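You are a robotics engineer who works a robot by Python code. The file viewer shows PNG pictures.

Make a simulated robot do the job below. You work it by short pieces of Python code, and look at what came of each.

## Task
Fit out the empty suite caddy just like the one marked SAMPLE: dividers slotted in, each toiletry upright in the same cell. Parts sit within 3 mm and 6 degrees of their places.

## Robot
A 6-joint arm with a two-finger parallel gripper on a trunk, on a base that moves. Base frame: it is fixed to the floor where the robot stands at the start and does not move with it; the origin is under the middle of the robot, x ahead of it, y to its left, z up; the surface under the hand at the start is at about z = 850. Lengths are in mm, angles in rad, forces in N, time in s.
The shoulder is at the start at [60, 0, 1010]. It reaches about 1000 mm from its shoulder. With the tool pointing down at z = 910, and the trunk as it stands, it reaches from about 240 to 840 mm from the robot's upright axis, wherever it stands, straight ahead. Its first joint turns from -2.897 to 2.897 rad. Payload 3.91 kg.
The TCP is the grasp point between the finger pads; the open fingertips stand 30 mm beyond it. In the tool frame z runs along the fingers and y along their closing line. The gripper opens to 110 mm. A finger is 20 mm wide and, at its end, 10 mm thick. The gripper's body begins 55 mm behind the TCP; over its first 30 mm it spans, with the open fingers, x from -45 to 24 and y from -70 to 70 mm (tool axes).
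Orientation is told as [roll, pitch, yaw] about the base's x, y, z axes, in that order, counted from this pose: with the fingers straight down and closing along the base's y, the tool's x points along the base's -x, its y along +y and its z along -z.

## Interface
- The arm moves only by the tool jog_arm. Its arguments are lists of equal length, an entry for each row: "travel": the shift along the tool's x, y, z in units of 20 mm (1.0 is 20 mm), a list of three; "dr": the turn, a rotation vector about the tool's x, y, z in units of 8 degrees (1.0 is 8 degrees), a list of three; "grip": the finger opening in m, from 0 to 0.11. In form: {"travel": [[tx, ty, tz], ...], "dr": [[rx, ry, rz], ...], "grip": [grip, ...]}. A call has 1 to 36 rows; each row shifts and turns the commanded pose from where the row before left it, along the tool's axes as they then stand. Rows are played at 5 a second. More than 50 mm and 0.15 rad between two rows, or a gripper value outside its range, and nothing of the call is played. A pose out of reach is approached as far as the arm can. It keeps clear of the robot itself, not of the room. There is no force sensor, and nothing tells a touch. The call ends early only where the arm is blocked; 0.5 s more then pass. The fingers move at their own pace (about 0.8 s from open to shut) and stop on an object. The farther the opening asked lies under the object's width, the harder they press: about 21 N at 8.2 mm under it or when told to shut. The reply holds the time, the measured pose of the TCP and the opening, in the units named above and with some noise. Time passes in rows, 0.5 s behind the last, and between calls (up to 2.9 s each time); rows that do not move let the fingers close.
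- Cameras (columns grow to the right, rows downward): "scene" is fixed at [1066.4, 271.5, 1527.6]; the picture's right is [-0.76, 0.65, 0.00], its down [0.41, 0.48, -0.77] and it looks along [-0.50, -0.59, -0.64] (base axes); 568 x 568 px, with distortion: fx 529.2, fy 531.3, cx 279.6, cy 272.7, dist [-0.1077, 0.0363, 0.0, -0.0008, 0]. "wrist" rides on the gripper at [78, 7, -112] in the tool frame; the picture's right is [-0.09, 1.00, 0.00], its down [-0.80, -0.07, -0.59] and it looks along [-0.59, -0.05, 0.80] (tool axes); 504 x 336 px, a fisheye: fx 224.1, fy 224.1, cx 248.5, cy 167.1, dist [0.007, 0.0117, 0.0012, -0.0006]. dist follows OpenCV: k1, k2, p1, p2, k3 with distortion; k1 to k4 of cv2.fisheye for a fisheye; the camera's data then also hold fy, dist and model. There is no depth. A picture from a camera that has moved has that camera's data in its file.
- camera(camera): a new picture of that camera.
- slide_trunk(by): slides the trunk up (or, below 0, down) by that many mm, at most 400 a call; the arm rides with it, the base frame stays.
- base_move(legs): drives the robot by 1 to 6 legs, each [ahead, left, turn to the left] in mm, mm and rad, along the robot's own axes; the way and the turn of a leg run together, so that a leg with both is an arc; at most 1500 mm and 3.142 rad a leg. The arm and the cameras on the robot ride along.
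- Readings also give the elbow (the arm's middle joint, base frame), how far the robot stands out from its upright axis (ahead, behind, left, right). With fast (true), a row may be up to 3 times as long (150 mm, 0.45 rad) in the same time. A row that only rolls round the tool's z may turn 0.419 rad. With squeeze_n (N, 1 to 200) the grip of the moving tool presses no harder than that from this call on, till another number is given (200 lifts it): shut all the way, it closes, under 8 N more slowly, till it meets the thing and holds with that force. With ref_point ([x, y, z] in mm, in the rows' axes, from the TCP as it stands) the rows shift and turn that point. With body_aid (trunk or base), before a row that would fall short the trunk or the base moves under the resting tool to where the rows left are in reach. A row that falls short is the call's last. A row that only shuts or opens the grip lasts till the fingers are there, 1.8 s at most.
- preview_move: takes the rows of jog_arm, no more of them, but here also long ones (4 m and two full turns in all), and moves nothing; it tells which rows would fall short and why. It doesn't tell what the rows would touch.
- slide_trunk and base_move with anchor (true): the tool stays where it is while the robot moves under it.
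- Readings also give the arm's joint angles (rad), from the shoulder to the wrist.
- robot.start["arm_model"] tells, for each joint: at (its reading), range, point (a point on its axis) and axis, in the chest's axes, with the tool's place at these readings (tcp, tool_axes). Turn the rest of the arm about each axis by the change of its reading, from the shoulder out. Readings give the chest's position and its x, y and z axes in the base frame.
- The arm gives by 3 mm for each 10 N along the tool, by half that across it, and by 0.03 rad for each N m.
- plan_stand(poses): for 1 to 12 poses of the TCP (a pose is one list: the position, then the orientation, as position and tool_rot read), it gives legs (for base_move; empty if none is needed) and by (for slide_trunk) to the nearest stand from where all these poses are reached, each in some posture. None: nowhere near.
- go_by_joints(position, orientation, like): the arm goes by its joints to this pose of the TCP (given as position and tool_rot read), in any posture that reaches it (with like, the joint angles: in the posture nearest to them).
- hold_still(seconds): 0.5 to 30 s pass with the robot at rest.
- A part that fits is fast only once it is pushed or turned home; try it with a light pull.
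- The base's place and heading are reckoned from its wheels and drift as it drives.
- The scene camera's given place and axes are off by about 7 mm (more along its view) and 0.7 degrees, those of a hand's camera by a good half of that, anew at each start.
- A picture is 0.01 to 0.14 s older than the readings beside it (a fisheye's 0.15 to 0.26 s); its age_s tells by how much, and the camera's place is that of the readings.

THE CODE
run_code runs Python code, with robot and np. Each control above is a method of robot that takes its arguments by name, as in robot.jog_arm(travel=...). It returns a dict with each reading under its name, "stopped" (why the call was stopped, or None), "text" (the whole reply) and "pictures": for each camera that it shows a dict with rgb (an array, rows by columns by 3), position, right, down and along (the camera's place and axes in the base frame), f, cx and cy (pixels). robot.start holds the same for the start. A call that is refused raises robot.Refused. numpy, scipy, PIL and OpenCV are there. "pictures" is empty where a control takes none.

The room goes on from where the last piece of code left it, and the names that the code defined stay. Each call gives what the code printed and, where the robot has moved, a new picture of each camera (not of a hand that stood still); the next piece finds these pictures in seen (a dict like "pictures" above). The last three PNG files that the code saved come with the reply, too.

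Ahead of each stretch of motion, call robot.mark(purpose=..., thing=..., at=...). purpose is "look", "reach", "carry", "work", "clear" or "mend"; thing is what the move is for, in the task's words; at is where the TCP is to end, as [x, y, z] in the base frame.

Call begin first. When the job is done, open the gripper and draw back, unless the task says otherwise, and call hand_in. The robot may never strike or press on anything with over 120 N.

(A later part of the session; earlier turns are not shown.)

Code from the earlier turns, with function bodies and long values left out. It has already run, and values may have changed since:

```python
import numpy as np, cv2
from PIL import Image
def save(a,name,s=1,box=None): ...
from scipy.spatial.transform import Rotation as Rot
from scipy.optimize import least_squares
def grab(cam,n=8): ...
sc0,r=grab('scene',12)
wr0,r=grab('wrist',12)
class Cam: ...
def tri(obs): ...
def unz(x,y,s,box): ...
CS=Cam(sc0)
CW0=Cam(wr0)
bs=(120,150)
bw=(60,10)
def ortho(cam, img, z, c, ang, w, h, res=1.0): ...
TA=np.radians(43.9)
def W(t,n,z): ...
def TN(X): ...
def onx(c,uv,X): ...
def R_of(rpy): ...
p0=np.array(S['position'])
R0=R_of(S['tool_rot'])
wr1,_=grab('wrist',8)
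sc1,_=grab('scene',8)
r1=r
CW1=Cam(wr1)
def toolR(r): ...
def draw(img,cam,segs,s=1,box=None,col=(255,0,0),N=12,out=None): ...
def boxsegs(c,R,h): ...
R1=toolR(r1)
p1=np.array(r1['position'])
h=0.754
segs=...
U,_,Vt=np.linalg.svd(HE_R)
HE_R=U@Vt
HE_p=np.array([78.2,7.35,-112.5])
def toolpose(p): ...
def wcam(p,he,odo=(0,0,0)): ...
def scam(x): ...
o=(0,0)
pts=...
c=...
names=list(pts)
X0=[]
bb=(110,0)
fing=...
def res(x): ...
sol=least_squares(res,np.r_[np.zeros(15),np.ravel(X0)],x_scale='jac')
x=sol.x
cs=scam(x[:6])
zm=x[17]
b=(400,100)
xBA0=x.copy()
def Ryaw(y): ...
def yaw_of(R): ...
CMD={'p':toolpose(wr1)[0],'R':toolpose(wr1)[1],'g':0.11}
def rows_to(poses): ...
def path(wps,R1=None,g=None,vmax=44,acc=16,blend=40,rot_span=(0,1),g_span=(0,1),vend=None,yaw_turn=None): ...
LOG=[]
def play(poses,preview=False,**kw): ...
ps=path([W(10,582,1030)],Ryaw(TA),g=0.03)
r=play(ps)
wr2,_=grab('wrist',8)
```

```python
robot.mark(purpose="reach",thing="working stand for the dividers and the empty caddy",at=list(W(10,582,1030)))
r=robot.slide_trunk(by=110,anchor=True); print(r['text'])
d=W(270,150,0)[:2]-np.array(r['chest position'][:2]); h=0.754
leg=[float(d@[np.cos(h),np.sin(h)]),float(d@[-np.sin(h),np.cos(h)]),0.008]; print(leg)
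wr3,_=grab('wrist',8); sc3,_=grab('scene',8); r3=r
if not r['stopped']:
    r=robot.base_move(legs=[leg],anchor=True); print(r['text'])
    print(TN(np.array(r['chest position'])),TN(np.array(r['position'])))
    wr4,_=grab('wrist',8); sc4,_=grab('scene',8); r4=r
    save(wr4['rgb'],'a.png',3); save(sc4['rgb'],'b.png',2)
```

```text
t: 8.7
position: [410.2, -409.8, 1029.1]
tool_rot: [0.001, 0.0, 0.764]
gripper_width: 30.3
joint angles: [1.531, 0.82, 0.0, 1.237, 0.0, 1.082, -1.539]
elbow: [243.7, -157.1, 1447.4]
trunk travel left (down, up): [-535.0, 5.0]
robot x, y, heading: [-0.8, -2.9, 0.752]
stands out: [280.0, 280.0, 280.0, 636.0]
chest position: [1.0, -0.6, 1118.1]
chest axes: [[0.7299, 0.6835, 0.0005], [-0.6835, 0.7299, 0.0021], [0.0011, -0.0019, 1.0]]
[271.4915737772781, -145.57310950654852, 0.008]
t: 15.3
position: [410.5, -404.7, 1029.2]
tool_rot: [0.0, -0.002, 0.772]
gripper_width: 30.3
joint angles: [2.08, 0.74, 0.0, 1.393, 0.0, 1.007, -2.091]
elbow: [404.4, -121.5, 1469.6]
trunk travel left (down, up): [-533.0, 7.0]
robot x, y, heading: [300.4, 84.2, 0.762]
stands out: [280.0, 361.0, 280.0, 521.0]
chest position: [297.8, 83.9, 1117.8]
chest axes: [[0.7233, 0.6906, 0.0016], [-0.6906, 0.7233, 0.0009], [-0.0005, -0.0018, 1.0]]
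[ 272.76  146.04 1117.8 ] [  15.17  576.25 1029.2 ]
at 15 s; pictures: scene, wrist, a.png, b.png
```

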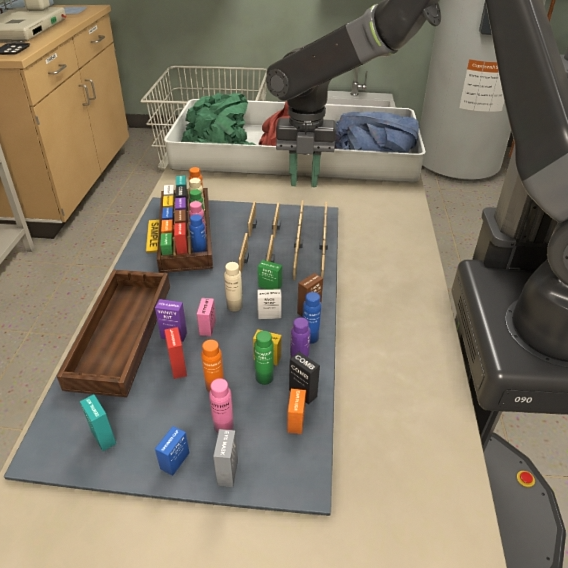

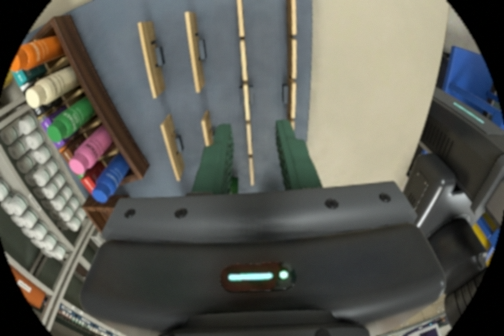

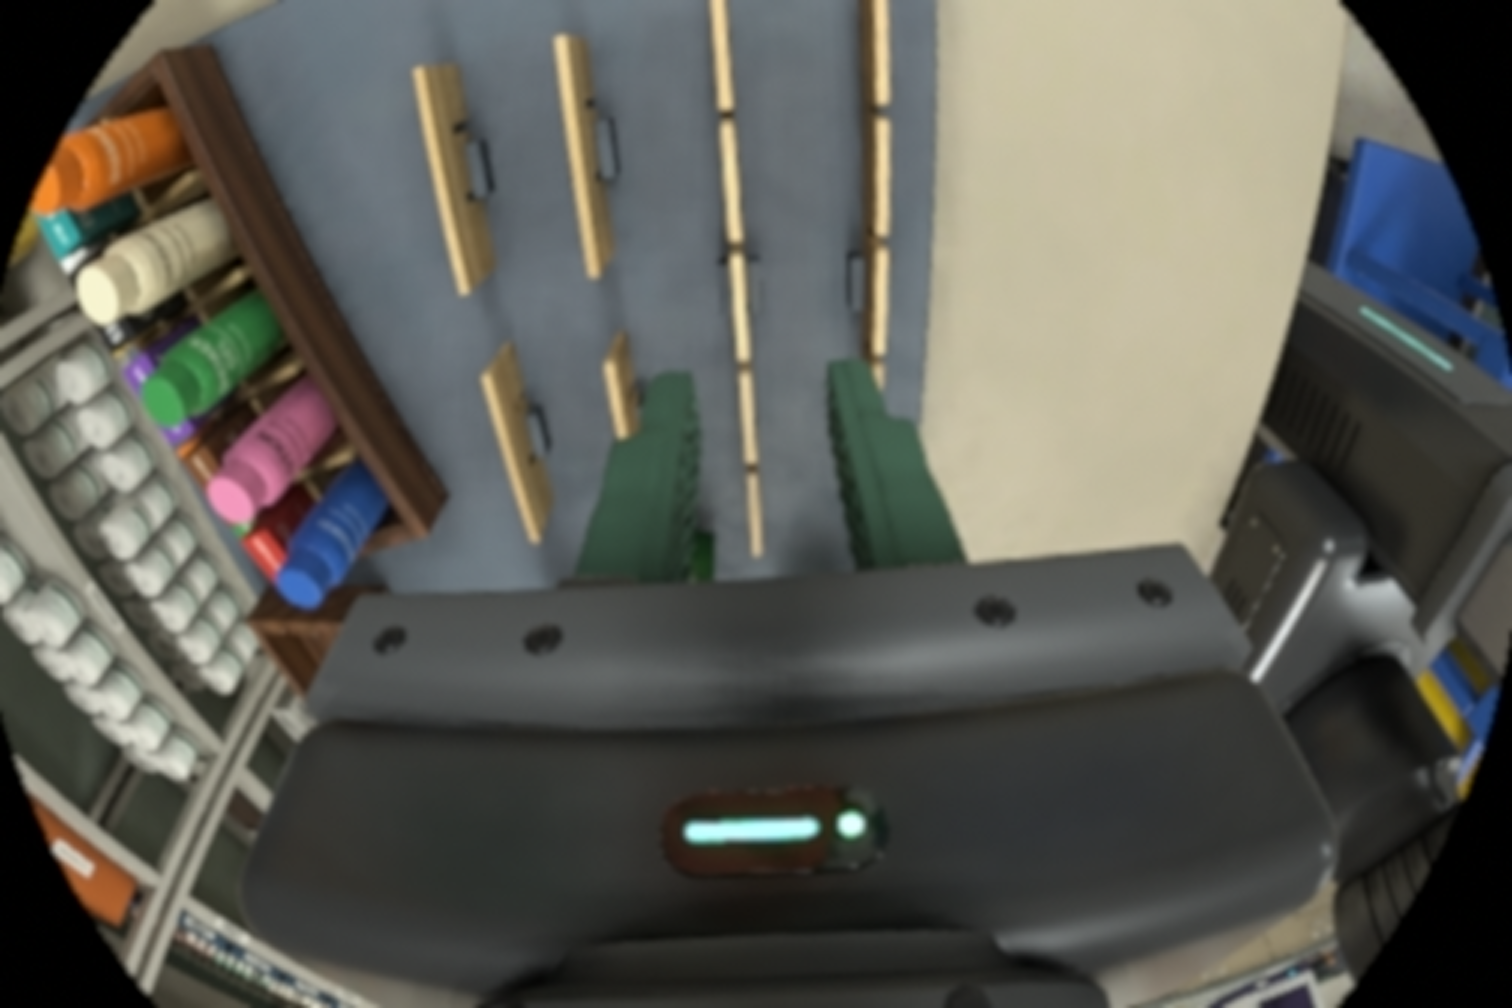

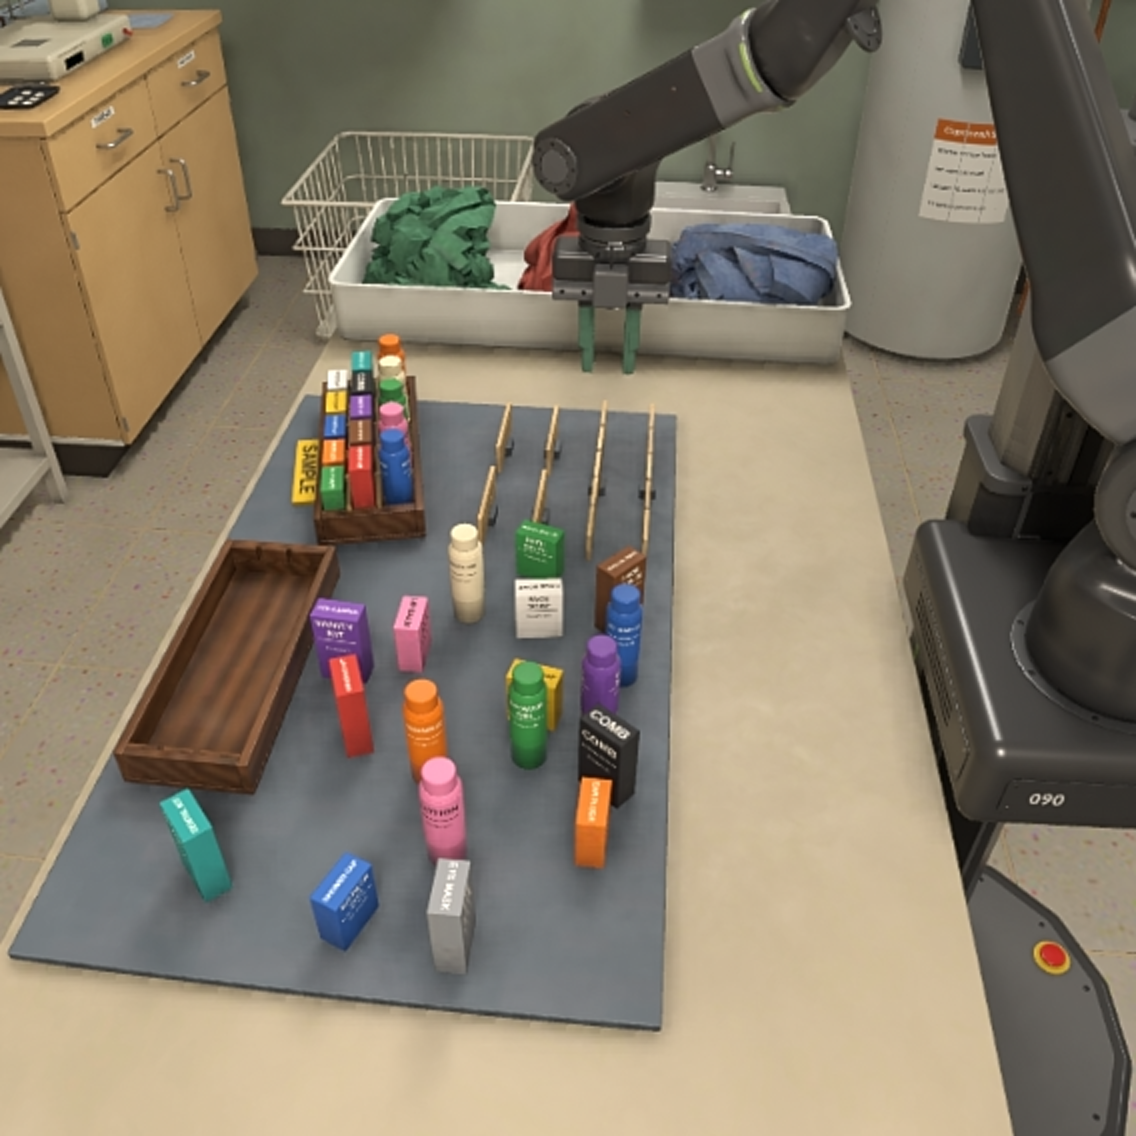

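```python
src=r'''
from scipy.ndimage import map_coordinates, gaussian_filter
class PD(dict):
    rec=None
    def __getitem__(s,k):
        if s.rec is not None: s.rec.add(k)
        return dict.__getitem__(s,k)
P=PD(); PRI={}
def par(k,v,sig=None,mu=None):
    P[k]=float(v); PRI[k]=(float(v if mu is None else mu),sig if sig is not None else 1e3)
def vec(k,n): return np.array([P[k+str(i)] for i in range(n)])
def rv(v):
    return cv2.Rodrigues(np.asarray(v,float))[0]
def Rz(a): c,s=np.cos(a),np.sin(a); return np.array([[c,-s,0],[s,c,0],[0,0,1.]])
IM={}; OBJ={}
def img_tool(im):
    tp,R=im['tp'],im['tR']; k=im['name']
    tp=tp+vec(k+'.p',3); R=rv(vec(k+'.r',3)*1e-3)@R
    if im['odo']:
        o=vec(im['odo'],3); Q=Rz(o[2]*1e-3); tp=Q@tp+np.array([o[0],o[1],0]); R=Q@R
    return tp,R
def img_cam(im):
    if im['kind']=='s':
        c=Cam(im['pic'],CS.pos+vec('sc.p',3),CS.R@rv(vec('sc.r',3)*1e-3)); k='sc'
    else:
        tp,R=img_tool(im); c=Cam(im['pic'],tp+R@(HE_p+vec('he.p',3)),R@HE_R@rv(vec('he.r',3)*1e-3)); k='he'
    f=1+P[k+'.f']*1e-3; c.fx*=f; c.fy*=f; c.cx+=P[k+'.cx']; c.cy+=P[k+'.cy']
    return c
def frame(o,im):
    k=o['name']
    if o.get('hand'):
        tp,R=img_tool(im); return tp+R@vec(k+'.p',3), R@np.diag([-1.,1,-1])@rv(vec(k+'.r',3)*1e-3)
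    R=Rz(TA+P[k+'.a']*1e-3)
    if o.get('tilt'): R=R@rv([P[k+'.rx']*1e-3,P[k+'.ry']*1e-3,0])
    z=P[k+'.z'] if o.get('z') is None else sum(P[q] for q in o['z'])
    return W(P[k+'.t'],P[k+'.n'],z),R
def bxe(lo,hi):
    V=np.array([[x,y,z] for x in(lo[0],hi[0]) for y in(lo[1],hi[1]) for z in(lo[2],hi[2])])
    return [(V[a],V[b]) for a in range(8) for b in range(a) if bin(a^b).count('1')==1]
def geom(o,im,cpos):
    """local frame: origin at the middle of the top face; x along t, y along -n"""
    c,R=frame(o,im); ty=o['type']; d=o.get('dim',o['name']); E=[];B=[];C=[]
    if ty=='box':
        l,w,h=P[d+'.l']/2,P[d+'.w']/2,P[d+'.h']; B=[((-l,-w,-h),(l,w,0))]; E=bxe(*B[0])
    elif ty=='mat':
        l,w,h=P[d+'.l']/2,P[d+'.w']/2,P[d+'.h']; E=[((-l,-w,0),(-l,w,0)),((-l,w,-h),(l,w,-h)),((l,-w,-h),(l,w,-h)),((-l,-w,0),(l,-w,0))]
    elif ty=='long':
        l,w,h,s,g,dp=P['L.l']/2,P['L.w']/2,P['L.h'],P['L.s'],P['L.g']/2,P['L.d']
        xs=[-l]+[k*s+e*g for k in(-1.5,-.5,.5,1.5) for e in(-1,1)]+[l]
        for a,b in zip(xs[::2],xs[1::2]):
            B.append(((a,-w,-dp),(b,w,0))); E+=[((a,-w,0),(b,-w,0)),((a,w,0),(b,w,0)),((a,-w,0),(a,w,0)),((b,-w,0),(b,w,0))]
        B.append(((-l,-w,-h),(l,w,-dp)))
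        for y in(-w,w):
            E+=[((-l,y,-h),(-18,y,-h)),((18,y,-h),(l,y,-h)),((-l,y,0),(-l,y,-h)),((l,y,0),(l,y,-h))]
    elif ty=='short':
        l,w,h=P['S.l']/2,P['L.w']/2,P['S.h']; B=[((-l,-w,-h),(l,w,0))]
        E=[((-l,-w,0),(l,-w,0)),((-l,w,0),(l,w,0)),((-l,-w,0),(-l,w,0)),((l,-w,0),(l,w,0))]
        for y in(-w,w): E+=[((-l,y,-h),(-22,y,-h)),((22,y,-h),(l,y,-h)),((-l,y,0),(-l,y,-h)),((l,y,0),(l,y,-h))]
    elif ty=='caddy':
        l,w,h,e,s=P['C.l']/2,P['C.w']/2,P['C.h'],P['C.e'],P['C.s']; li,wi=l-e,w-s
        B=[((-l,-w,-h),(l,-wi,0)),((-l,wi,-h),(l,w,0)),((-l,-w,-h),(-li,w,0)),((li,-w,-h),(l,w,0)),((-l,-w,-h),(l,w,-h+P['C.f']))]
        E=bxe((-l,-w,-h),(l,w,0))
        E+=[((-li,-wi,0),(li,-wi,0)),((-li,wi,0),(li,wi,0)),((-li,-wi,0),(-li,wi,0)),((li,-wi,0),(li,wi,0))]
    elif ty=='bottle':
        rc,rb,h=P['B.rc'],P['B.rb'],P[d+'.h'] if d+'.h' in P else P['B.h']; hc,hb=P['B.hc'],P['B.hb']
        C=[(rc,-hb,0),(rb,-h,-hb)]
        an=np.linspace(0,2*np.pi,13); V=np.stack([np.cos(an),np.sin(an),0*an],1)*rc*1.02; E=list(zip(V[:-1],V[1:]))
        q=R.T@(cpos-c); a0=np.arctan2(q[1],q[0]); D=max(np.hypot(q[0],q[1]),rb+1)
        for r_,z0,z1 in((rc,-1,-hc),(rb,-hb-3,-h+3)):
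            for sg in(-1,1):
                a=a0+sg*np.arccos(r_/D); x,y=r_*np.cos(a),r_*np.sin(a); E.append(((x,y,z0),(x,y,z1)))
    return np.array(E,float)@R.T+c,(c,R,B,C)
def hidden(X,cpos,occs,eps=0.25):
    hid=np.zeros(len(X),bool)
    for c,R,B,C in occs:
        o=R.T@(cpos-c); D=(X-cpos)@R; D=np.where(np.abs(D)<1e-9,1e-9,D)
        for lo,hi in B:
            a=(np.array(lo)+eps-o)/D; b=(np.array(hi)-eps-o)/D
            t0=np.minimum(a,b).max(1); t1=np.maximum(a,b).min(1); hid|=(t0<t1)&(t0<1)&(t1>0)
        for r_,z0,z1 in C:
            A=D[:,0]**2+D[:,1]**2; b=o[0]*D[:,0]+o[1]*D[:,1]; cc=o[0]**2+o[1]**2-(r_-.5)**2; ds=b*b-A*cc; sq=np.sqrt(np.maximum(ds,0))
            a1=(z0+eps-o[2])/D[:,2]; a2=(z1-eps-o[2])/D[:,2]
            t0=np.maximum((-b-sq)/A,np.minimum(a1,a2)); t1=np.minimum((-b+sq)/A,np.maximum(a1,a2)); hid|=(ds>0)&(t0<t1)&(t0<1)&(t1>0)
    return hid
def hand_occ(im,m=1.5):
    tp,R=img_tool(im); g=im['grip']/2
    B=[]
    for sg in(-1,1):
        for th,z0,z1,hw in((10,8,30,10),(16,-55,12,11)):
            ys=sorted([sg*(g-0.3),sg*(g+th+m)]); B.append(((-hw-m,ys[0],z0),(hw+m,ys[1],z1+m)))
    if im['kind']=='s': B+=[((-28,-74,-110),(28,74,-52)),((-48,-22,-105),(0,22,-52)),((-45,-45,-300),(45,45,-100)),((0,-25,-150),(105,35,-100))]
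    return (tp,R,B,[])
WM=np.zeros((336,504),np.uint8); cv2.circle(WM,(249,167),243,1,-1)
cv2.fillPoly(WM,[np.array([(112,193),(250,187),(398,176),(422,213),(452,280),(452,336),(74,336),(74,290),(97,230)])],0); WM[:4]=0;WM[-4:]=0
def add_img(name,pic,objs,kind,toolpic=None,grip=30,odo=None,sp=.25,sr=.7):
    im=dict(name=name,pic=pic,objs=list(objs),kind=kind,grip=grip,odo=odo)
    im['tp'],im['tR']=toolpose(pic if kind=='w' else toolpic)
    for i in range(3): par(name+'.p%d'%i,0,sp); par(name+'.r%d'%i,0,sr)
    f=pic.get('f32',pic['rgb']).astype(np.float32); im['g']=[gaussian_filter(f[...,c],.5) for c in range(3)]
    IM[name]=im; return im
def samples(im,step=3.):
    cam=img_cam(im); G={k:geom(OBJ[k],im,cam.pos) for k in im['objs']}; occ=[g[1] for g in G.values()]+[hand_occ(im)]; out={}
    for k,(E,_) in G.items():
        U=cam.proj(np.stack([E[:,0],E.mean(1),E[:,1]],1)); Ln=np.linalg.norm(np.diff(U,axis=1),axis=2).sum(1); ei=[];la=[]
        for i,L_ in enumerate(Ln):
            if not np.isfinite(L_) or L_>2000: continue
            n=max(1,int((L_-3)/step)); ei+=[i]*n; la+=list((np.arange(n)-(n-1)/2)*step/max(L_,1e-3)+.5)
        if not ei: continue
        ei=np.array(ei);la=np.array(la); X=E[ei,0]+(E[ei,1]-E[ei,0])*la[:,None]
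        u=cam.proj(X); dd=E[ei,1]-E[ei,0]; tg=cam.proj(X+dd/np.linalg.norm(dd,axis=1)[:,None]*.1)-u; tg/=np.linalg.norm(tg,axis=1)[:,None]+1e-12
        H,Wd=im['g'][0].shape; ok=(u[:,0]>3)&(u[:,0]<Wd-4)&(u[:,1]>3)&(u[:,1]<H-4)&((X-cam.pos)@cam.R[:,2]>10)
        if im['kind']=='w': ok[ok]&=WM[u[ok,1].astype(int),u[ok,0].astype(int)]>0
        if 'mask' in im: ok[ok]&=im['mask'][u[ok,1].astype(int),u[ok,0].astype(int)]>0
        ok[ok]&=~hidden(X[ok],cam.pos,occ)
        if ok.any(): out[k]=dict(ei=ei[ok],la=la[ok],u=u[ok],tg=tg[ok],ln=Ln[ei[ok]])
    return out
def associate(im,rad=2.,only=None,sep=2.6,minc=4.):
    Sm=samples(im); im['S']={}
    if not Sm: return
    AU=np.concatenate([s['u'] for s in Sm.values()]); AT=np.concatenate([s['tg'] for s in Sm.values()])
    off=np.arange(-rad-1,rad+1.01,.25)
    for k,s in Sm.items():
        if (only is not None and k not in only) or OBJ[k].get('nofit'): continue
        u,tg=s['u'],s['tg']; nr=np.stack([-tg[:,1],tg[:,0]],1)
        dv=AU[None]-u[:,None]; dn=np.abs((dv*nr[:,None]).sum(2)); dt=np.abs((dv*tg[:,None]).sum(2))
        near=((dn>.35)&(dn<sep)&(dt<2)&(np.abs(tg@AT.T)>.9)).any(1)
        Q=u[:,None,None]+off[None,:,None,None]*nr[:,None,None]+np.array([-1.,0,1])[None,None,:,None]*tg[:,None,None]
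        pr=np.stack([map_coordinates(g,[Q[...,1],Q[...,0]],order=3,mode='nearest',prefilter=True).mean(2) for g in im['g']],-1)
        gr=(pr[:,4:]-pr[:,:-4]); o2=off[2:-2]; lum=gr@np.array([.3,.59,.11]); mg=np.sqrt(lum**2+.35*((gr-lum[...,None])**2).mean(2))
        pk=np.zeros_like(mg,bool); pk[:,1:-1]=(mg[:,1:-1]>=mg[:,:-2])&(mg[:,1:-1]>mg[:,2:])
        sc=np.where(pk,np.minimum(mg,25)**.7*np.exp(-.5*(o2/(rad*.7))**2),0); j=sc.argmax(1); ii=np.arange(len(u)); j=np.clip(j,1,len(o2)-2)
        a,b,c=mg[ii,j-1],mg[ii,j],mg[ii,j+1]; d=o2[j]+.25*np.clip(.5*(a-c)/(a-2*b+c-1e-9),-1,1)
        ok=(sc.max(1)>0)&(b>minc)&~near
        w=np.clip(b/18,0,1)*np.minimum(1,np.sqrt(40/np.maximum(s['ln'],1)))
        l0=(pr[ii,j+2]@np.array([.3,.59,.11])); con=np.clip(lum[ii,j]/np.maximum(l0,20),-.6,.6)
        if ok.any(): im['S'][k]=dict(ei=s['ei'][ok],la=s['la'][ok],m=(u+d[:,None]*nr)[ok],nr=nr[ok],w=w[ok],con=con[ok])
def block(im,k):
    cam=img_cam(im); s=im['S'][k]; E,_=geom(OBJ[k],im,cam.pos); X=E[s['ei'],0]+(E[s['ei'],1]-E[s['ei'],0])*s['la'][:,None]
    return ((cam.proj(X)-s['m'])*s['nr']).sum(1)-P[('sc' if im['kind']=='s' else 'he')+'.b']*s['con']
EXTRA=[]
def solve(ims,free=None,iters=2,sig=.35,verbose=True,extra=True):
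    bl=[((lambda im=IM[i],k=k: block(im,k)),IM[i]['S'][k]['w']/sig,sig*1.5,i) for i in ims for k in IM[i]['S']]
    if extra: bl+=[(f,1.,1e9,'x') for f in EXTRA]
    deps=[]
    for f,*_ in bl:
        P.rec=set(); f(); deps.append([k for k in P.rec if (free is None or free(k)) and PRI[k][1]>0]); P.rec=None
    keys=sorted(set(sum(deps,[]))); ix={k:i for i,k in enumerate(keys)}
    Js=[]
    for (f,w,c,_),dp in zip(bl,deps):
        r0=f(); J=np.zeros((len(r0),len(dp)))
        for j,k in enumerate(dp):
            v=P[k]; P[k]=v+.02; J[:,j]=(f()-r0)/.02; P[k]=v
        Js.append((r0,J,np.array([ix[k] for k in dp],int)))
    x0=np.array([P[k] for k in keys]); mu=np.array([PRI[k][0] for k in keys]); ps=np.array([PRI[k][1] for k in keys]); dx=np.zeros(len(keys))
    for it in range(8):
        H=np.diag(1/ps**2); g=(x0-mu)/ps**2
        for (f,w,c,_),(r0,J,id_) in zip(bl,Js):
            r=r0+J@dx[id_]; ww=w*w/(1+(r/(c*(3 if it==0 else 1.5 if it==1 else 1)))**2)
            H[np.ix_(id_,id_)]+=J.T@(J*ww[:,None]); g[id_]+=J.T@(ww*r0)
        dx=-np.linalg.solve(H,g)
    for k,v in zip(keys,x0+dx): P[k]=float(v)
    sd=np.sqrt(np.diag(np.linalg.inv(H))); SD.update(dict(zip(keys,sd)))
    if verbose:
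        rs={}
        for (f,w,c,i),(r0,J,id_) in zip(bl,Js): rs.setdefault(i,[]).append(r0+J@dx[id_])
        print({i:(len(np.concatenate(v)),round(float(1.48*np.median(np.abs(np.concatenate(v)))),2)) for i,v in rs.items()})
SD={}
def show(*pre):
    for p_ in pre: print(' '.join('%s=%.2f(%.2f)'%(k,P[k],SD.get(k,0)) for k in P if k.startswith(p_)))
def overlay(name,fn,s=3,box=None,gamma=1.,meas=False):
    im=IM[name]; img=np.clip(255*(im['pic'].get('f32',im['pic']['rgb'])/255.)**gamma,0,255).astype(np.uint8)
    if box is None: box=(0,0,img.shape[1],img.shape[0])
    out=cv2.resize(img[box[1]:box[3],box[0]:box[2]],None,fx=s,fy=s,interpolation=cv2.INTER_CUBIC).copy()
    for k,q in samples(im,2.).items():
        for u in (q['u']-np.array(box[:2])+.5)*s-.5: cv2.circle(out,tuple(np.round(u*16).astype(int).tolist()),14,(255,0,0),-1,cv2.LINE_AA,4)
    if meas:
        for k,q in im.get('S',{}).items():
            for u in (q['m']-np.array(box[:2])+.5)*s-.5: cv2.circle(out,tuple(np.round(u*16).astype(int).tolist()),14,(0,255,255),-1,cv2.LINE_AA,4)
    Image.fromarray(out).save(fn)
def add_obj(name,type,t=0,n=0,a=0,z=None,zv=None,**kw):
    OBJ[name]=dict(name=name,type=type,z=z,**kw)
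    if kw.get('hand'): return
    par(name+'.t',t,8);par(name+'.n',n,8);par(name+'.a',a,0 if type=='bottle' else 100)
    if z is None: par(name+'.z',zv,5)
    if kw.get('tilt'): par(name+'.rx',0,20);par(name+'.ry',0,5)
'''
open('model.py','w').write(src); exec(src)
for i in range(3):
    par('sc.p%d'%i,xBA0[i],6,0);par('sc.r%d'%i,xBA0[3+i]*1e3,8,0);par('he.p%d'%i,xBA0[6+i],3,0);par('he.r%d'%i,xBA0[9+i]*1e3,5,0)
    par('odoA%d'%i,0,6);par('odoB%d'%i,0,6)
for k in('sc','he'): par(k+'.f',0,2);par(k+'.cx',0,.4);par(k+'.cy',0,.4);par(k+'.b',0,.7)
cs=scam(xBA0[:6]); zm=856
par('zm',zm,8)
bx=dict(purple=[(476,197),(570,207),(558,240),(460,229),(567,366)],pinkb=[(645,192),(697,195),(680,260),(628,258),(682,345)],
red=[(499,317),(553,309),(568,386),(512,393),(586,507)],teal=[(218,578),(263,655),(204,686),(160,606),(254,802)],
blue=[(535,706),(582,728),(513,820),(461,795),(528,897)],grey=[(717,717),(780,721),(761,830),(695,826),(772,946)],
orange=[(1003,555),(1064,560),(1056,655),(991,650),(1049,738)],black=[(1038,412),(1118,461),(1087,494),(1003,443),(1075,614)],
yellow=[(870,319),(967,338),(951,374),(853,353),(947,461)],white=[(872,157),(965,157),(965,187),(869,187),(964,274)],
green=[(887,42),(969,59),(956,84),(873,67),(958,162)],brown=[(1132,108),(1066,148),(1033,133),(1100,94),(1032,255)])
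for k,v in bx.items():
    uv=np.array([unz(*q,4,(40,250)) for q in v]); b0=cs.onz(uv[4],zm)
    zs=np.arange(890,960,.25); z=zs[np.argmin([np.linalg.norm((cs.onz(uv[2],z)-b0)[:2]) for z in zs])]
    Q=cs.onz(uv[:4],z); e1=(Q[1]-Q[0]+Q[2]-Q[3])/2; e2=(Q[2]-Q[1]+Q[3]-Q[0])/2
    if np.linalg.norm(e1)<np.linalg.norm(e2): e1,e2=e2,e1
    a=(np.arctan2(e1[1],e1[0])-TA+np.pi/2)%np.pi-np.pi/2; c=TN(Q.mean(0))
    print(k,c,round(np.degrees(a),1),np.linalg.norm(e1).round(1),np.linalg.norm(e2).round(1),z-zm)
    par(k+'.l',np.linalg.norm(e1),3);par(k+'.w',np.linalg.norm(e2),3);par(k+'.h',z-zm,4); add_obj(k,'box',c[0],c[1],a*1e3,z=['zm',k+'.h'])
for k,v in dict(rc=10.5,rb=14,h=98,hc=13,hb=22).items(): par('B.'+k,v,3 if k in('rc','rb','h') else 0)
for n,a in [('cream',(464,534)),('blue',(624,596)),('purple',(602,647)),('green',(528,673)),('orange',(421,691)),('pink',(440,769))]:
    c=TN(cs.onz(unz(*a,2,o),zm+98)); add_obj('b_'+n,'bottle',c[0],c[1],z=['zm','B.h'])
M=TN(cs.onz(np.array([(338,207),(331,513),(5,477),(153,197)],float),zm)); print(M)
par('mat.l',M[1,0]-M[0,0],10);par('mat.w',M[2,1]-M[1,1],10);par('mat.h',3,1); add_obj('mat','mat',*M.mean(0)[:2],z=['zm'])
for k,v in dict(l=266,w=107,h=37,e=8,s=7,f=4).items(): par('C.'+k,v,0 if k=='f' else 3)
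add_obj('cad','caddy',332,876,0,z=['zm','C.h'])
Q=TN(np.array([cs.onz(unz(*q,8,(140,160)),zm+37) for q in [(170,248),(540,226),(575,760),(137,785)]])); print(Q)
cw=wcam(wr2,xBA0[6:12])[0]
for nm,qs in dict(S1=[(568,47),(603,288)],S2=[(426,80),(475,305)],S4=[(497,383),(546,548)],S3=[(618,372),(631,436)],L2=[(732,124),(745,258),(754,374),(761,476),(767,562)],L1=[(888,120),(888,251),(885,368)]).items():
    print(nm,TN(np.array([cw.onz(unz(*q,3,o),891) for q in qs])))
```

```text
purple [321.84 783.14 930.  ] 87.1 42.0 20.3 74.0
pinkb [295.69 727.57 907.  ] 1.3 41.8 22.8 51.0
red [394.06 757.96 927.75] 21.4 43.0 21.6 71.75
teal [538.38 837.38 928.  ] 42.1 40.9 21.7 72.0
blue [562.27 722.82 904.25] -22.5 40.9 20.4 48.25
grey [574.3  644.78 929.  ] 0.4 41.2 21.2 73.0
orange [480.79 555.91 907.25] -0.9 42.6 22.9 51.25
black [425.38 548.06 927.75] 55.9 38.7 20.4 71.75
yellow [357.7  612.67 908.5 ] 80.0 41.3 20.7 52.5
white [251.7 621.  909. ] -84.2 42.0 20.2 53.0
green [168.38 628.45 904.5 ] 77.5 41.5 20.2 48.5
brown [233.39 549.16 929.5 ] -42.9 41.2 17.1 73.5
[[-132.64  496.88  856.  ]
 [ 620.42  499.44  856.  ]
 [ 619.4   954.77  856.  ]
 [-132.98  950.92  856.  ]]
[[-103.67  918.08  893.  ]
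 [-126.65  810.93  893.  ]
 [ 131.33  749.71  893.  ]
 [ 152.27  856.2   893.  ]]
S1 [[-82.19 636.21 891.  ]
 [ 11.16 638.69 891.  ]]
S2 [[-82.83 691.4  891.  ]
 [  9.81 693.14 891.  ]]
S4 [[ 45.99 693.25 891.  ]
 [138.35 695.69 891.  ]]
S3 [[ 47.97 639.39 891.  ]
 [ 79.02 639.61 891.  ]]
L2 [[-45.6  582.64 891.  ]
 [  5.6  582.89 891.  ]
 [ 54.92 583.87 891.  ]
 [105.63 585.17 891.  ]
 [157.37 586.34 891.  ]]
L1 [[-43.75 527.33 891.  ]
 [  6.56 528.54 891.  ]
 [ 56.53 529.84 891.  ]]
at 15 s; pictures: none, as the robot has not moved
```

```python
add_obj('smp','caddy',13,834,np.radians(13.5)*1e3,z=['zm','C.h'])
for k,v,s_ in [('l',253,3),('w',4.2,1),('h',31,3),('s',50.3,1),('g',4.5,1),('d',15,0)]: par('L.'+k,v,s_)
par('S.l',92,3);par('S.h',31,3);par('L.z',35,4);par('S.z',35,4)
for nm,t,n in [('L1',31,529.2),('L2',30.5,583.6)]: add_obj(nm,'long',t,n,-20,z=['zm','L.z'],tilt=True)
for nm,t,n in [('S1',-35.5,637.5),('S2',-36.5,692.2),('S3',93,640.5),('S4',92,694.5)]: add_obj(nm,'short',t,n,-20,z=['zm','S.z'],tilt=True)
BOXES=list(bx); BOTS=['b_'+n for n in('cream','blue','purple','green','orange','pink')]
# contents of the sample, as occluders first
def cell(cad,i,y,z=0):
    c,R=frame(OBJ[cad],None); return c+R@np.array([(i-2)*P['L.s'],y,z])
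SB=dict(far=['white','yellow','blue','orange','green'],mid=['teal','black','purple','brown','red'],near=['b_orange','b_cream','b_green','b_pink','b_blue'])
SM=[]
for row,y in(('far',-33),('mid',-3.5),('near',29)):
    for i,k in enumerate(SB[row]):
        c=TN(cell('smp',i,y)); SM.append('s_'+k)
        if row=='near': add_obj('s_'+k,'bottle',c[0],c[1],z=['zm','B.h','C.f'],nofit=True)
        else: add_obj('s_'+k,'box',c[0],c[1],P['smp.a'],z=['zm',k+'.h','C.f'],dim=k,nofit=True)
ALL=['mat','cad','smp','L1','L2','S1','S2','S3','S4']+BOXES+BOTS+SM
add_img('s4',sc4,ALL,'s',toolpic=wr4)
add_img('w0',wr0,ALL,'w',grip=109.6,odo='odoA'); add_img('w1',wr1,ALL,'w',grip=109.6,odo='odoB'); add_img('w2',wr2,ALL,'w',odo='odoB'); add_img('w3',wr3,ALL,'w',odo='odoB'); add_img('w4',wr4,ALL,'w')
IMS=['s4','w0','w1','w2','w3','w4']
import time
for rad in(3,2.5,2,1.5,1.2):
    t0=time.time()
    for i in IMS: associate(IM[i],rad)
    solve(IMS); print(time.time()-t0)
show('sc.','he.','odo','zm','L.','S.','C.','B.','cad','smp','L1','L2','S1','S2','S3','S4','mat')
overlay('s4','a.png',4,(0,160,350,520)); overlay('w4','b.png',4,(0,0,350,230)); overlay('w1','c.png',6,(0,0,170,210))
```

```text
{'s4': (1267, 0.24), 'w0': (302, 0.2), 'w1': (446, 0.39), 'w2': (666, 0.14), 'w3': (680, 0.15), 'w4': (610, 0.14)}
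5.304561376571655
{'s4': (1286, 0.23), 'w0': (331, 0.18), 'w1': (460, 0.36), 'w2': (684, 0.15), 'w3': (695, 0.16), 'w4': (689, 0.15)}
4.239368438720703
{'s4': (1286, 0.23), 'w0': (322, 0.15), 'w1': (455, 0.36), 'w2': (679, 0.15), 'w3': (688, 0.15), 'w4': (685, 0.14)}
5.151919841766357
{'s4': (1277, 0.22), 'w0': (321, 0.15), 'w1': (441, 0.34), 'w2': (678, 0.15), 'w3': (693, 0.15), 'w4': (682, 0.14)}
4.646192789077759
{'s4': (1274, 0.22), 'w0': (320, 0.15), 'w1': (433, 0.32), 'w2': (667, 0.15), 'w3': (684, 0.15), 'w4': (680, 0.14)}
4.075014114379883
sc.p0=7.64(1.93) sc.r0=8.61(1.09) sc.p1=2.55(1.79) sc.r1=15.81(1.50) sc.p2=6.31(2.81) sc.r2=-0.43(1.07) sc.f=-3.22(1.62) sc.cx=0.09(0.39) sc.cy=-0.07(0.39) sc.b=-0.11(0.08)
he.p0=1.38(1.45) he.r0=-6.08(1.70) he.p1=-1.28(1.47) he.r1=5.62(1.95) he.p2=1.82(2.56) he.r2=-1.01(1.15) he.f=-2.90(1.54) he.cx=-0.01(0.34) he.cy=0.03(0.36) he.b=0.93(0.10)
odoA0=0.29(1.21) odoB0=0.69(0.50) odoA1=0.12(1.28) odoB1=2.12(0.51) odoA2=-8.93(1.45) odoB2=-0.46(0.91)
zm=856.28(2.60)
L.l=253.28(0.64) L.w=4.09(0.07) L.h=37.20(0.87) L.s=50.04(0.12) L.g=5.76(0.15) L.d=15.00(0.00) L.z=35.47(0.52)
S.l=93.10(0.26) S.h=36.22(1.14) S.z=35.60(0.37)
C.l=270.74(0.35) C.w=109.95(0.25) C.h=36.07(0.19) C.e=11.20(0.18) C.s=7.81(0.16) C.f=4.00(0.00)
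B.rc=11.89(0.08) B.rb=14.88(0.08) B.h=97.13(0.27) B.hc=13.00(0.00) B.hb=22.00(0.00)
cad.t=329.58(1.38) cad.n=879.81(1.36) cad.a=-10.49(1.94)
smp.t=8.86(1.37) smp.n=833.30(1.38) smp.a=224.01(1.76)
L1.t=28.22(1.37) L1.n=523.83(1.38) L1.a=-15.21(1.83) L1.rx=-5.97(5.55) L1.ry=-0.05(3.63)
L2.t=27.40(1.36) L2.n=579.17(1.36) L2.a=-15.37(1.64) L2.rx=-16.26(2.25) L2.ry=-2.97(3.04)
S1.t=-38.36(1.37) S1.n=633.42(1.39) S1.a=-15.96(2.64) S1.rx=2.59(10.98) S1.ry=0.19(4.74)
S2.t=-39.28(1.36) S2.n=688.61(1.39) S2.a=-14.87(3.38) S2.rx=1.05(14.40) S2.ry=0.20(4.71)
S3.t=91.68(1.37) S3.n=635.46(1.46) S3.a=-18.23(16.90) S3.rx=7.91(11.94) S3.ry=0.01(4.73)
S4.t=90.83(1.36) S4.n=690.60(1.36) S4.a=-18.92(5.09) S4.rx=-15.16(15.06) S4.ry=1.30(4.13)
mat.l=764.17(0.95) mat.w=461.77(0.66) mat.h=5.04(0.40) mat.t=242.66(1.34) mat.n=726.16(1.34) mat.a=-12.57(1.41)
at 15 s; pictures: a.png, b.png, c.png
```

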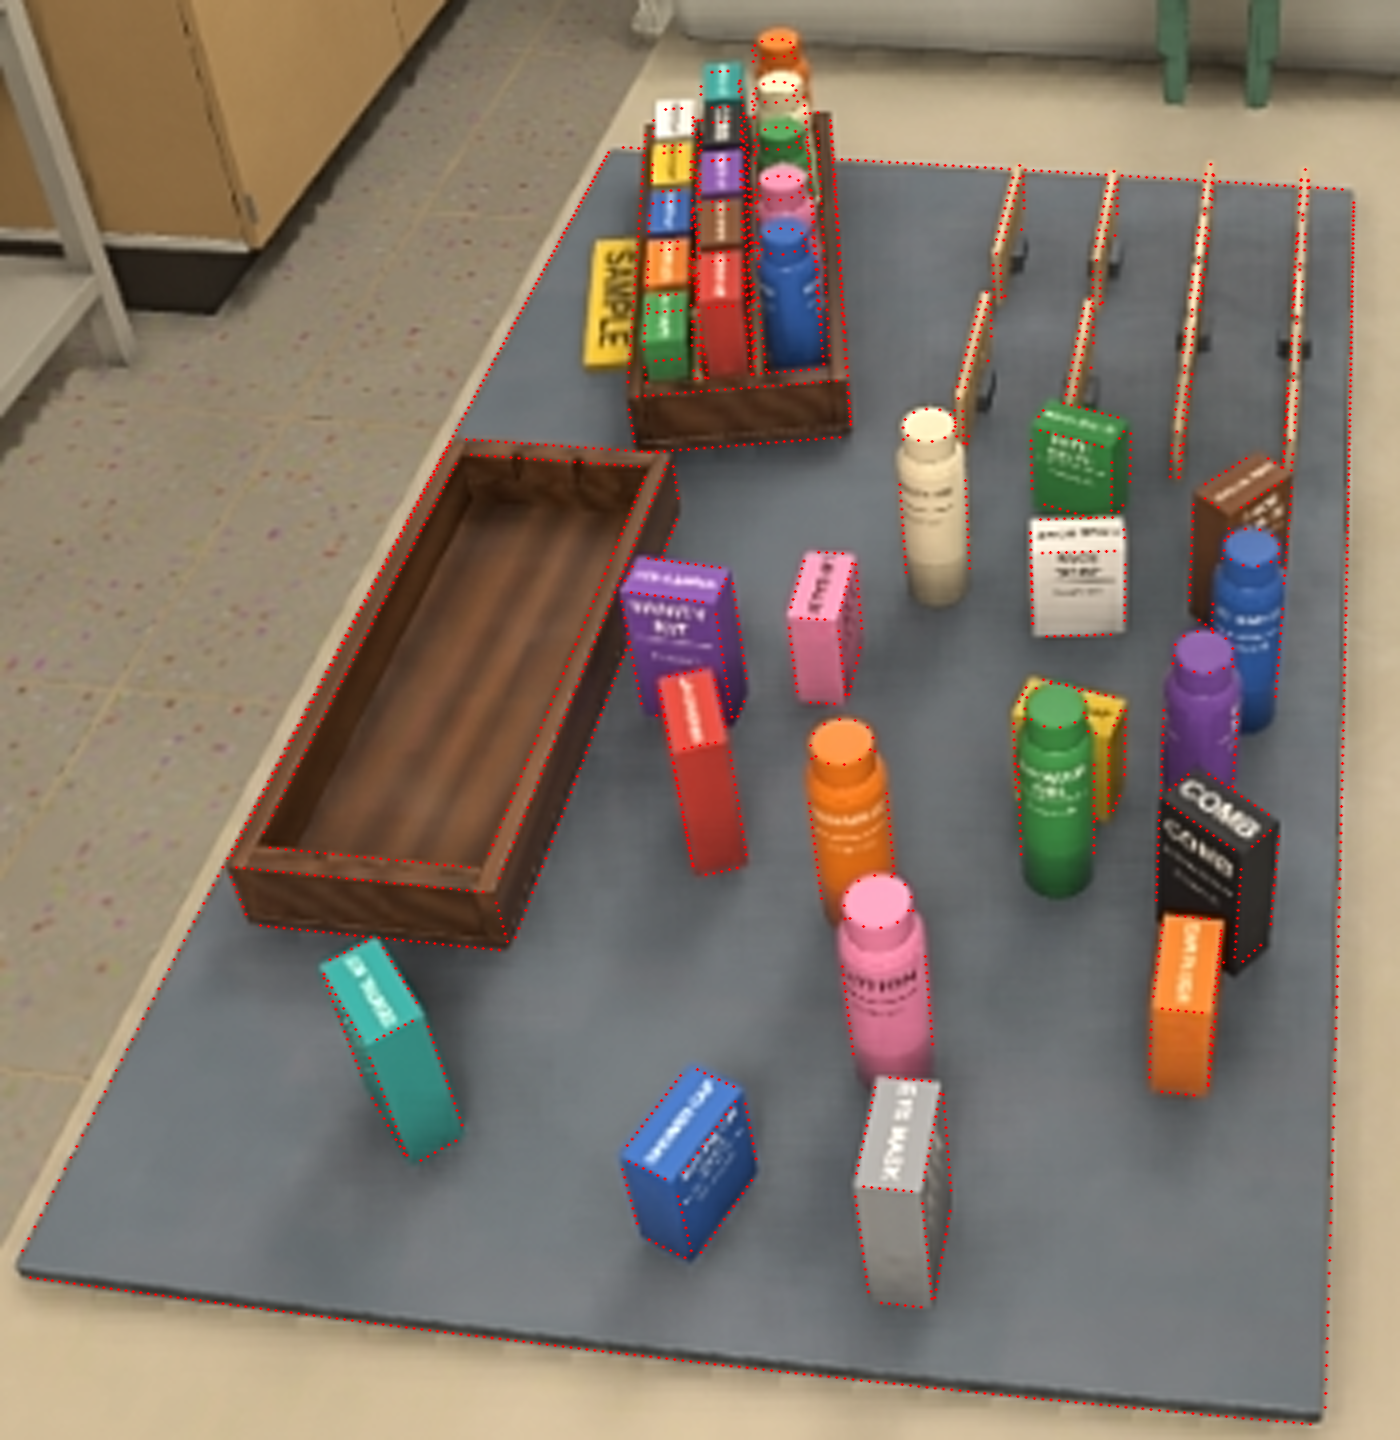

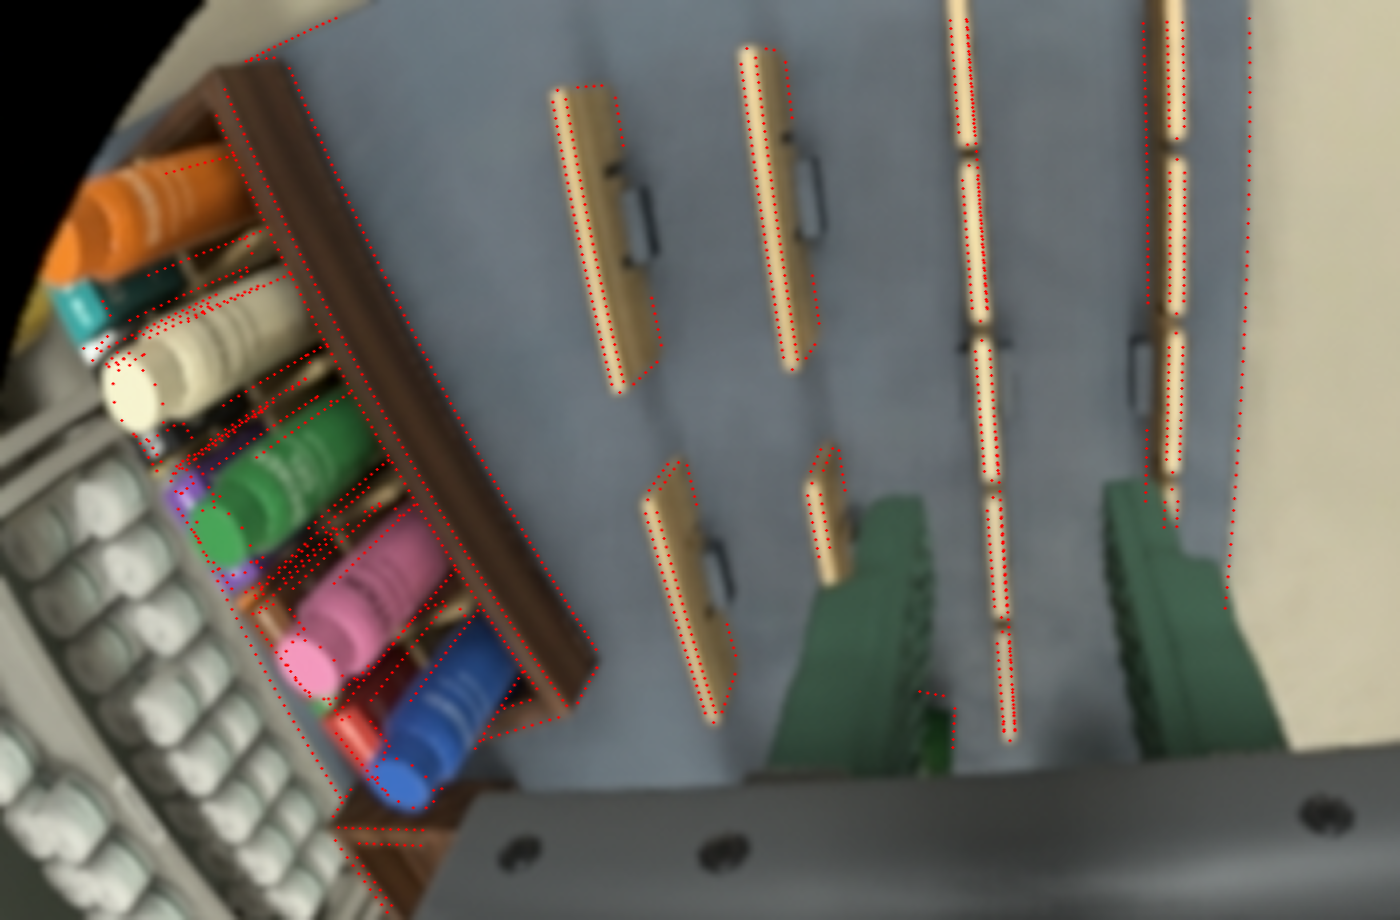

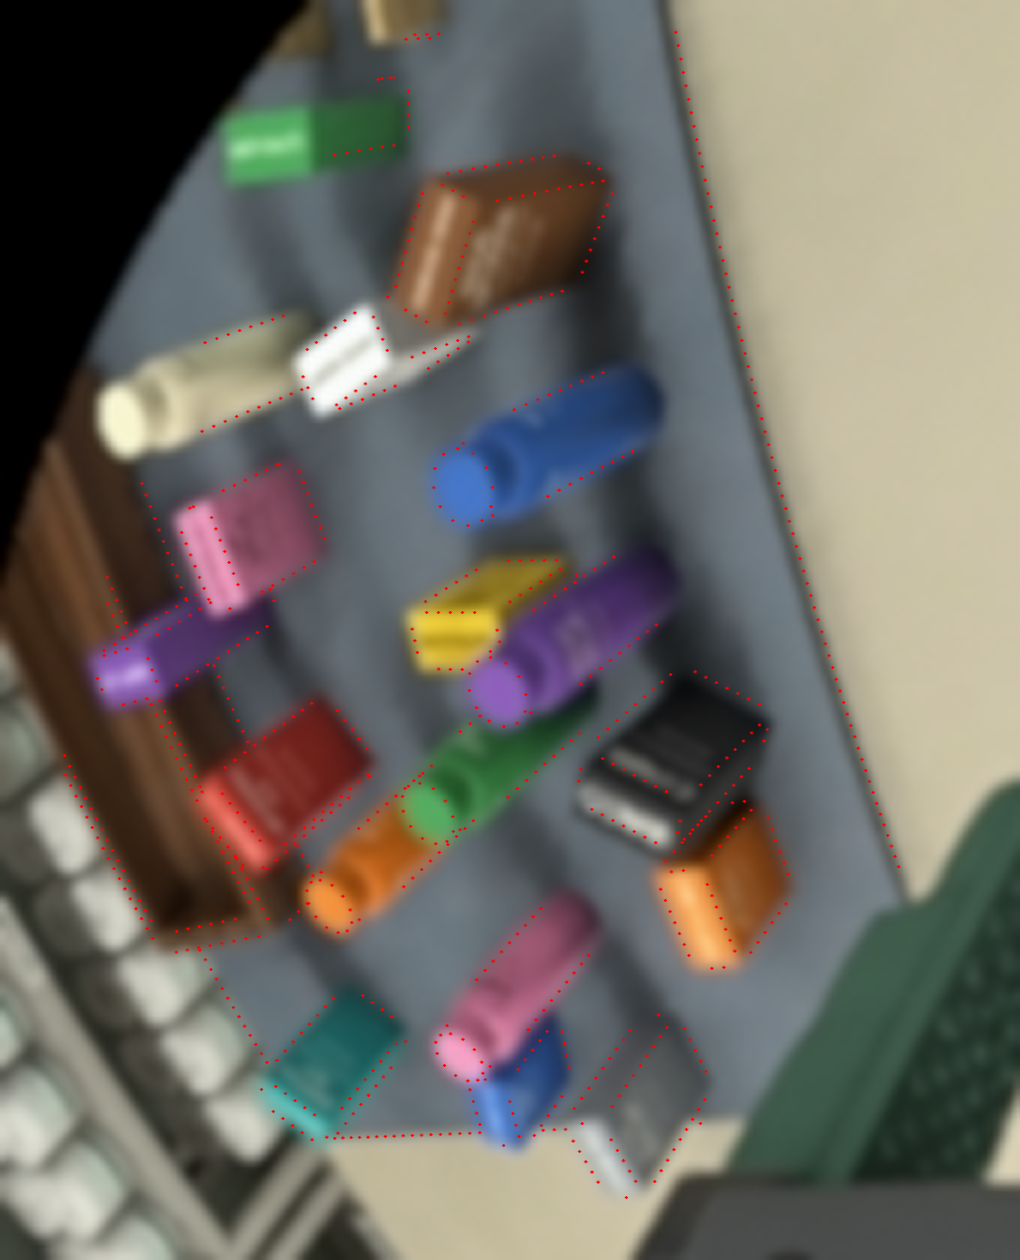

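```python
def gam(p,g=.7): return np.clip(255*(p['f32']/255.)**g,0,255).astype(np.uint8)
save(gam(wr4),'a.png',10,(185,110,330,200))
a=np.concatenate([gam(wr1)[110:200,115:195],gam(wr1)[110:200,320:400]],1); save(a,'b.png',9)
save(gam(sc4),'c.png',12,(270,110,345,195))
```

```text
at 15 s; pictures: a.png, b.png, c.png
```

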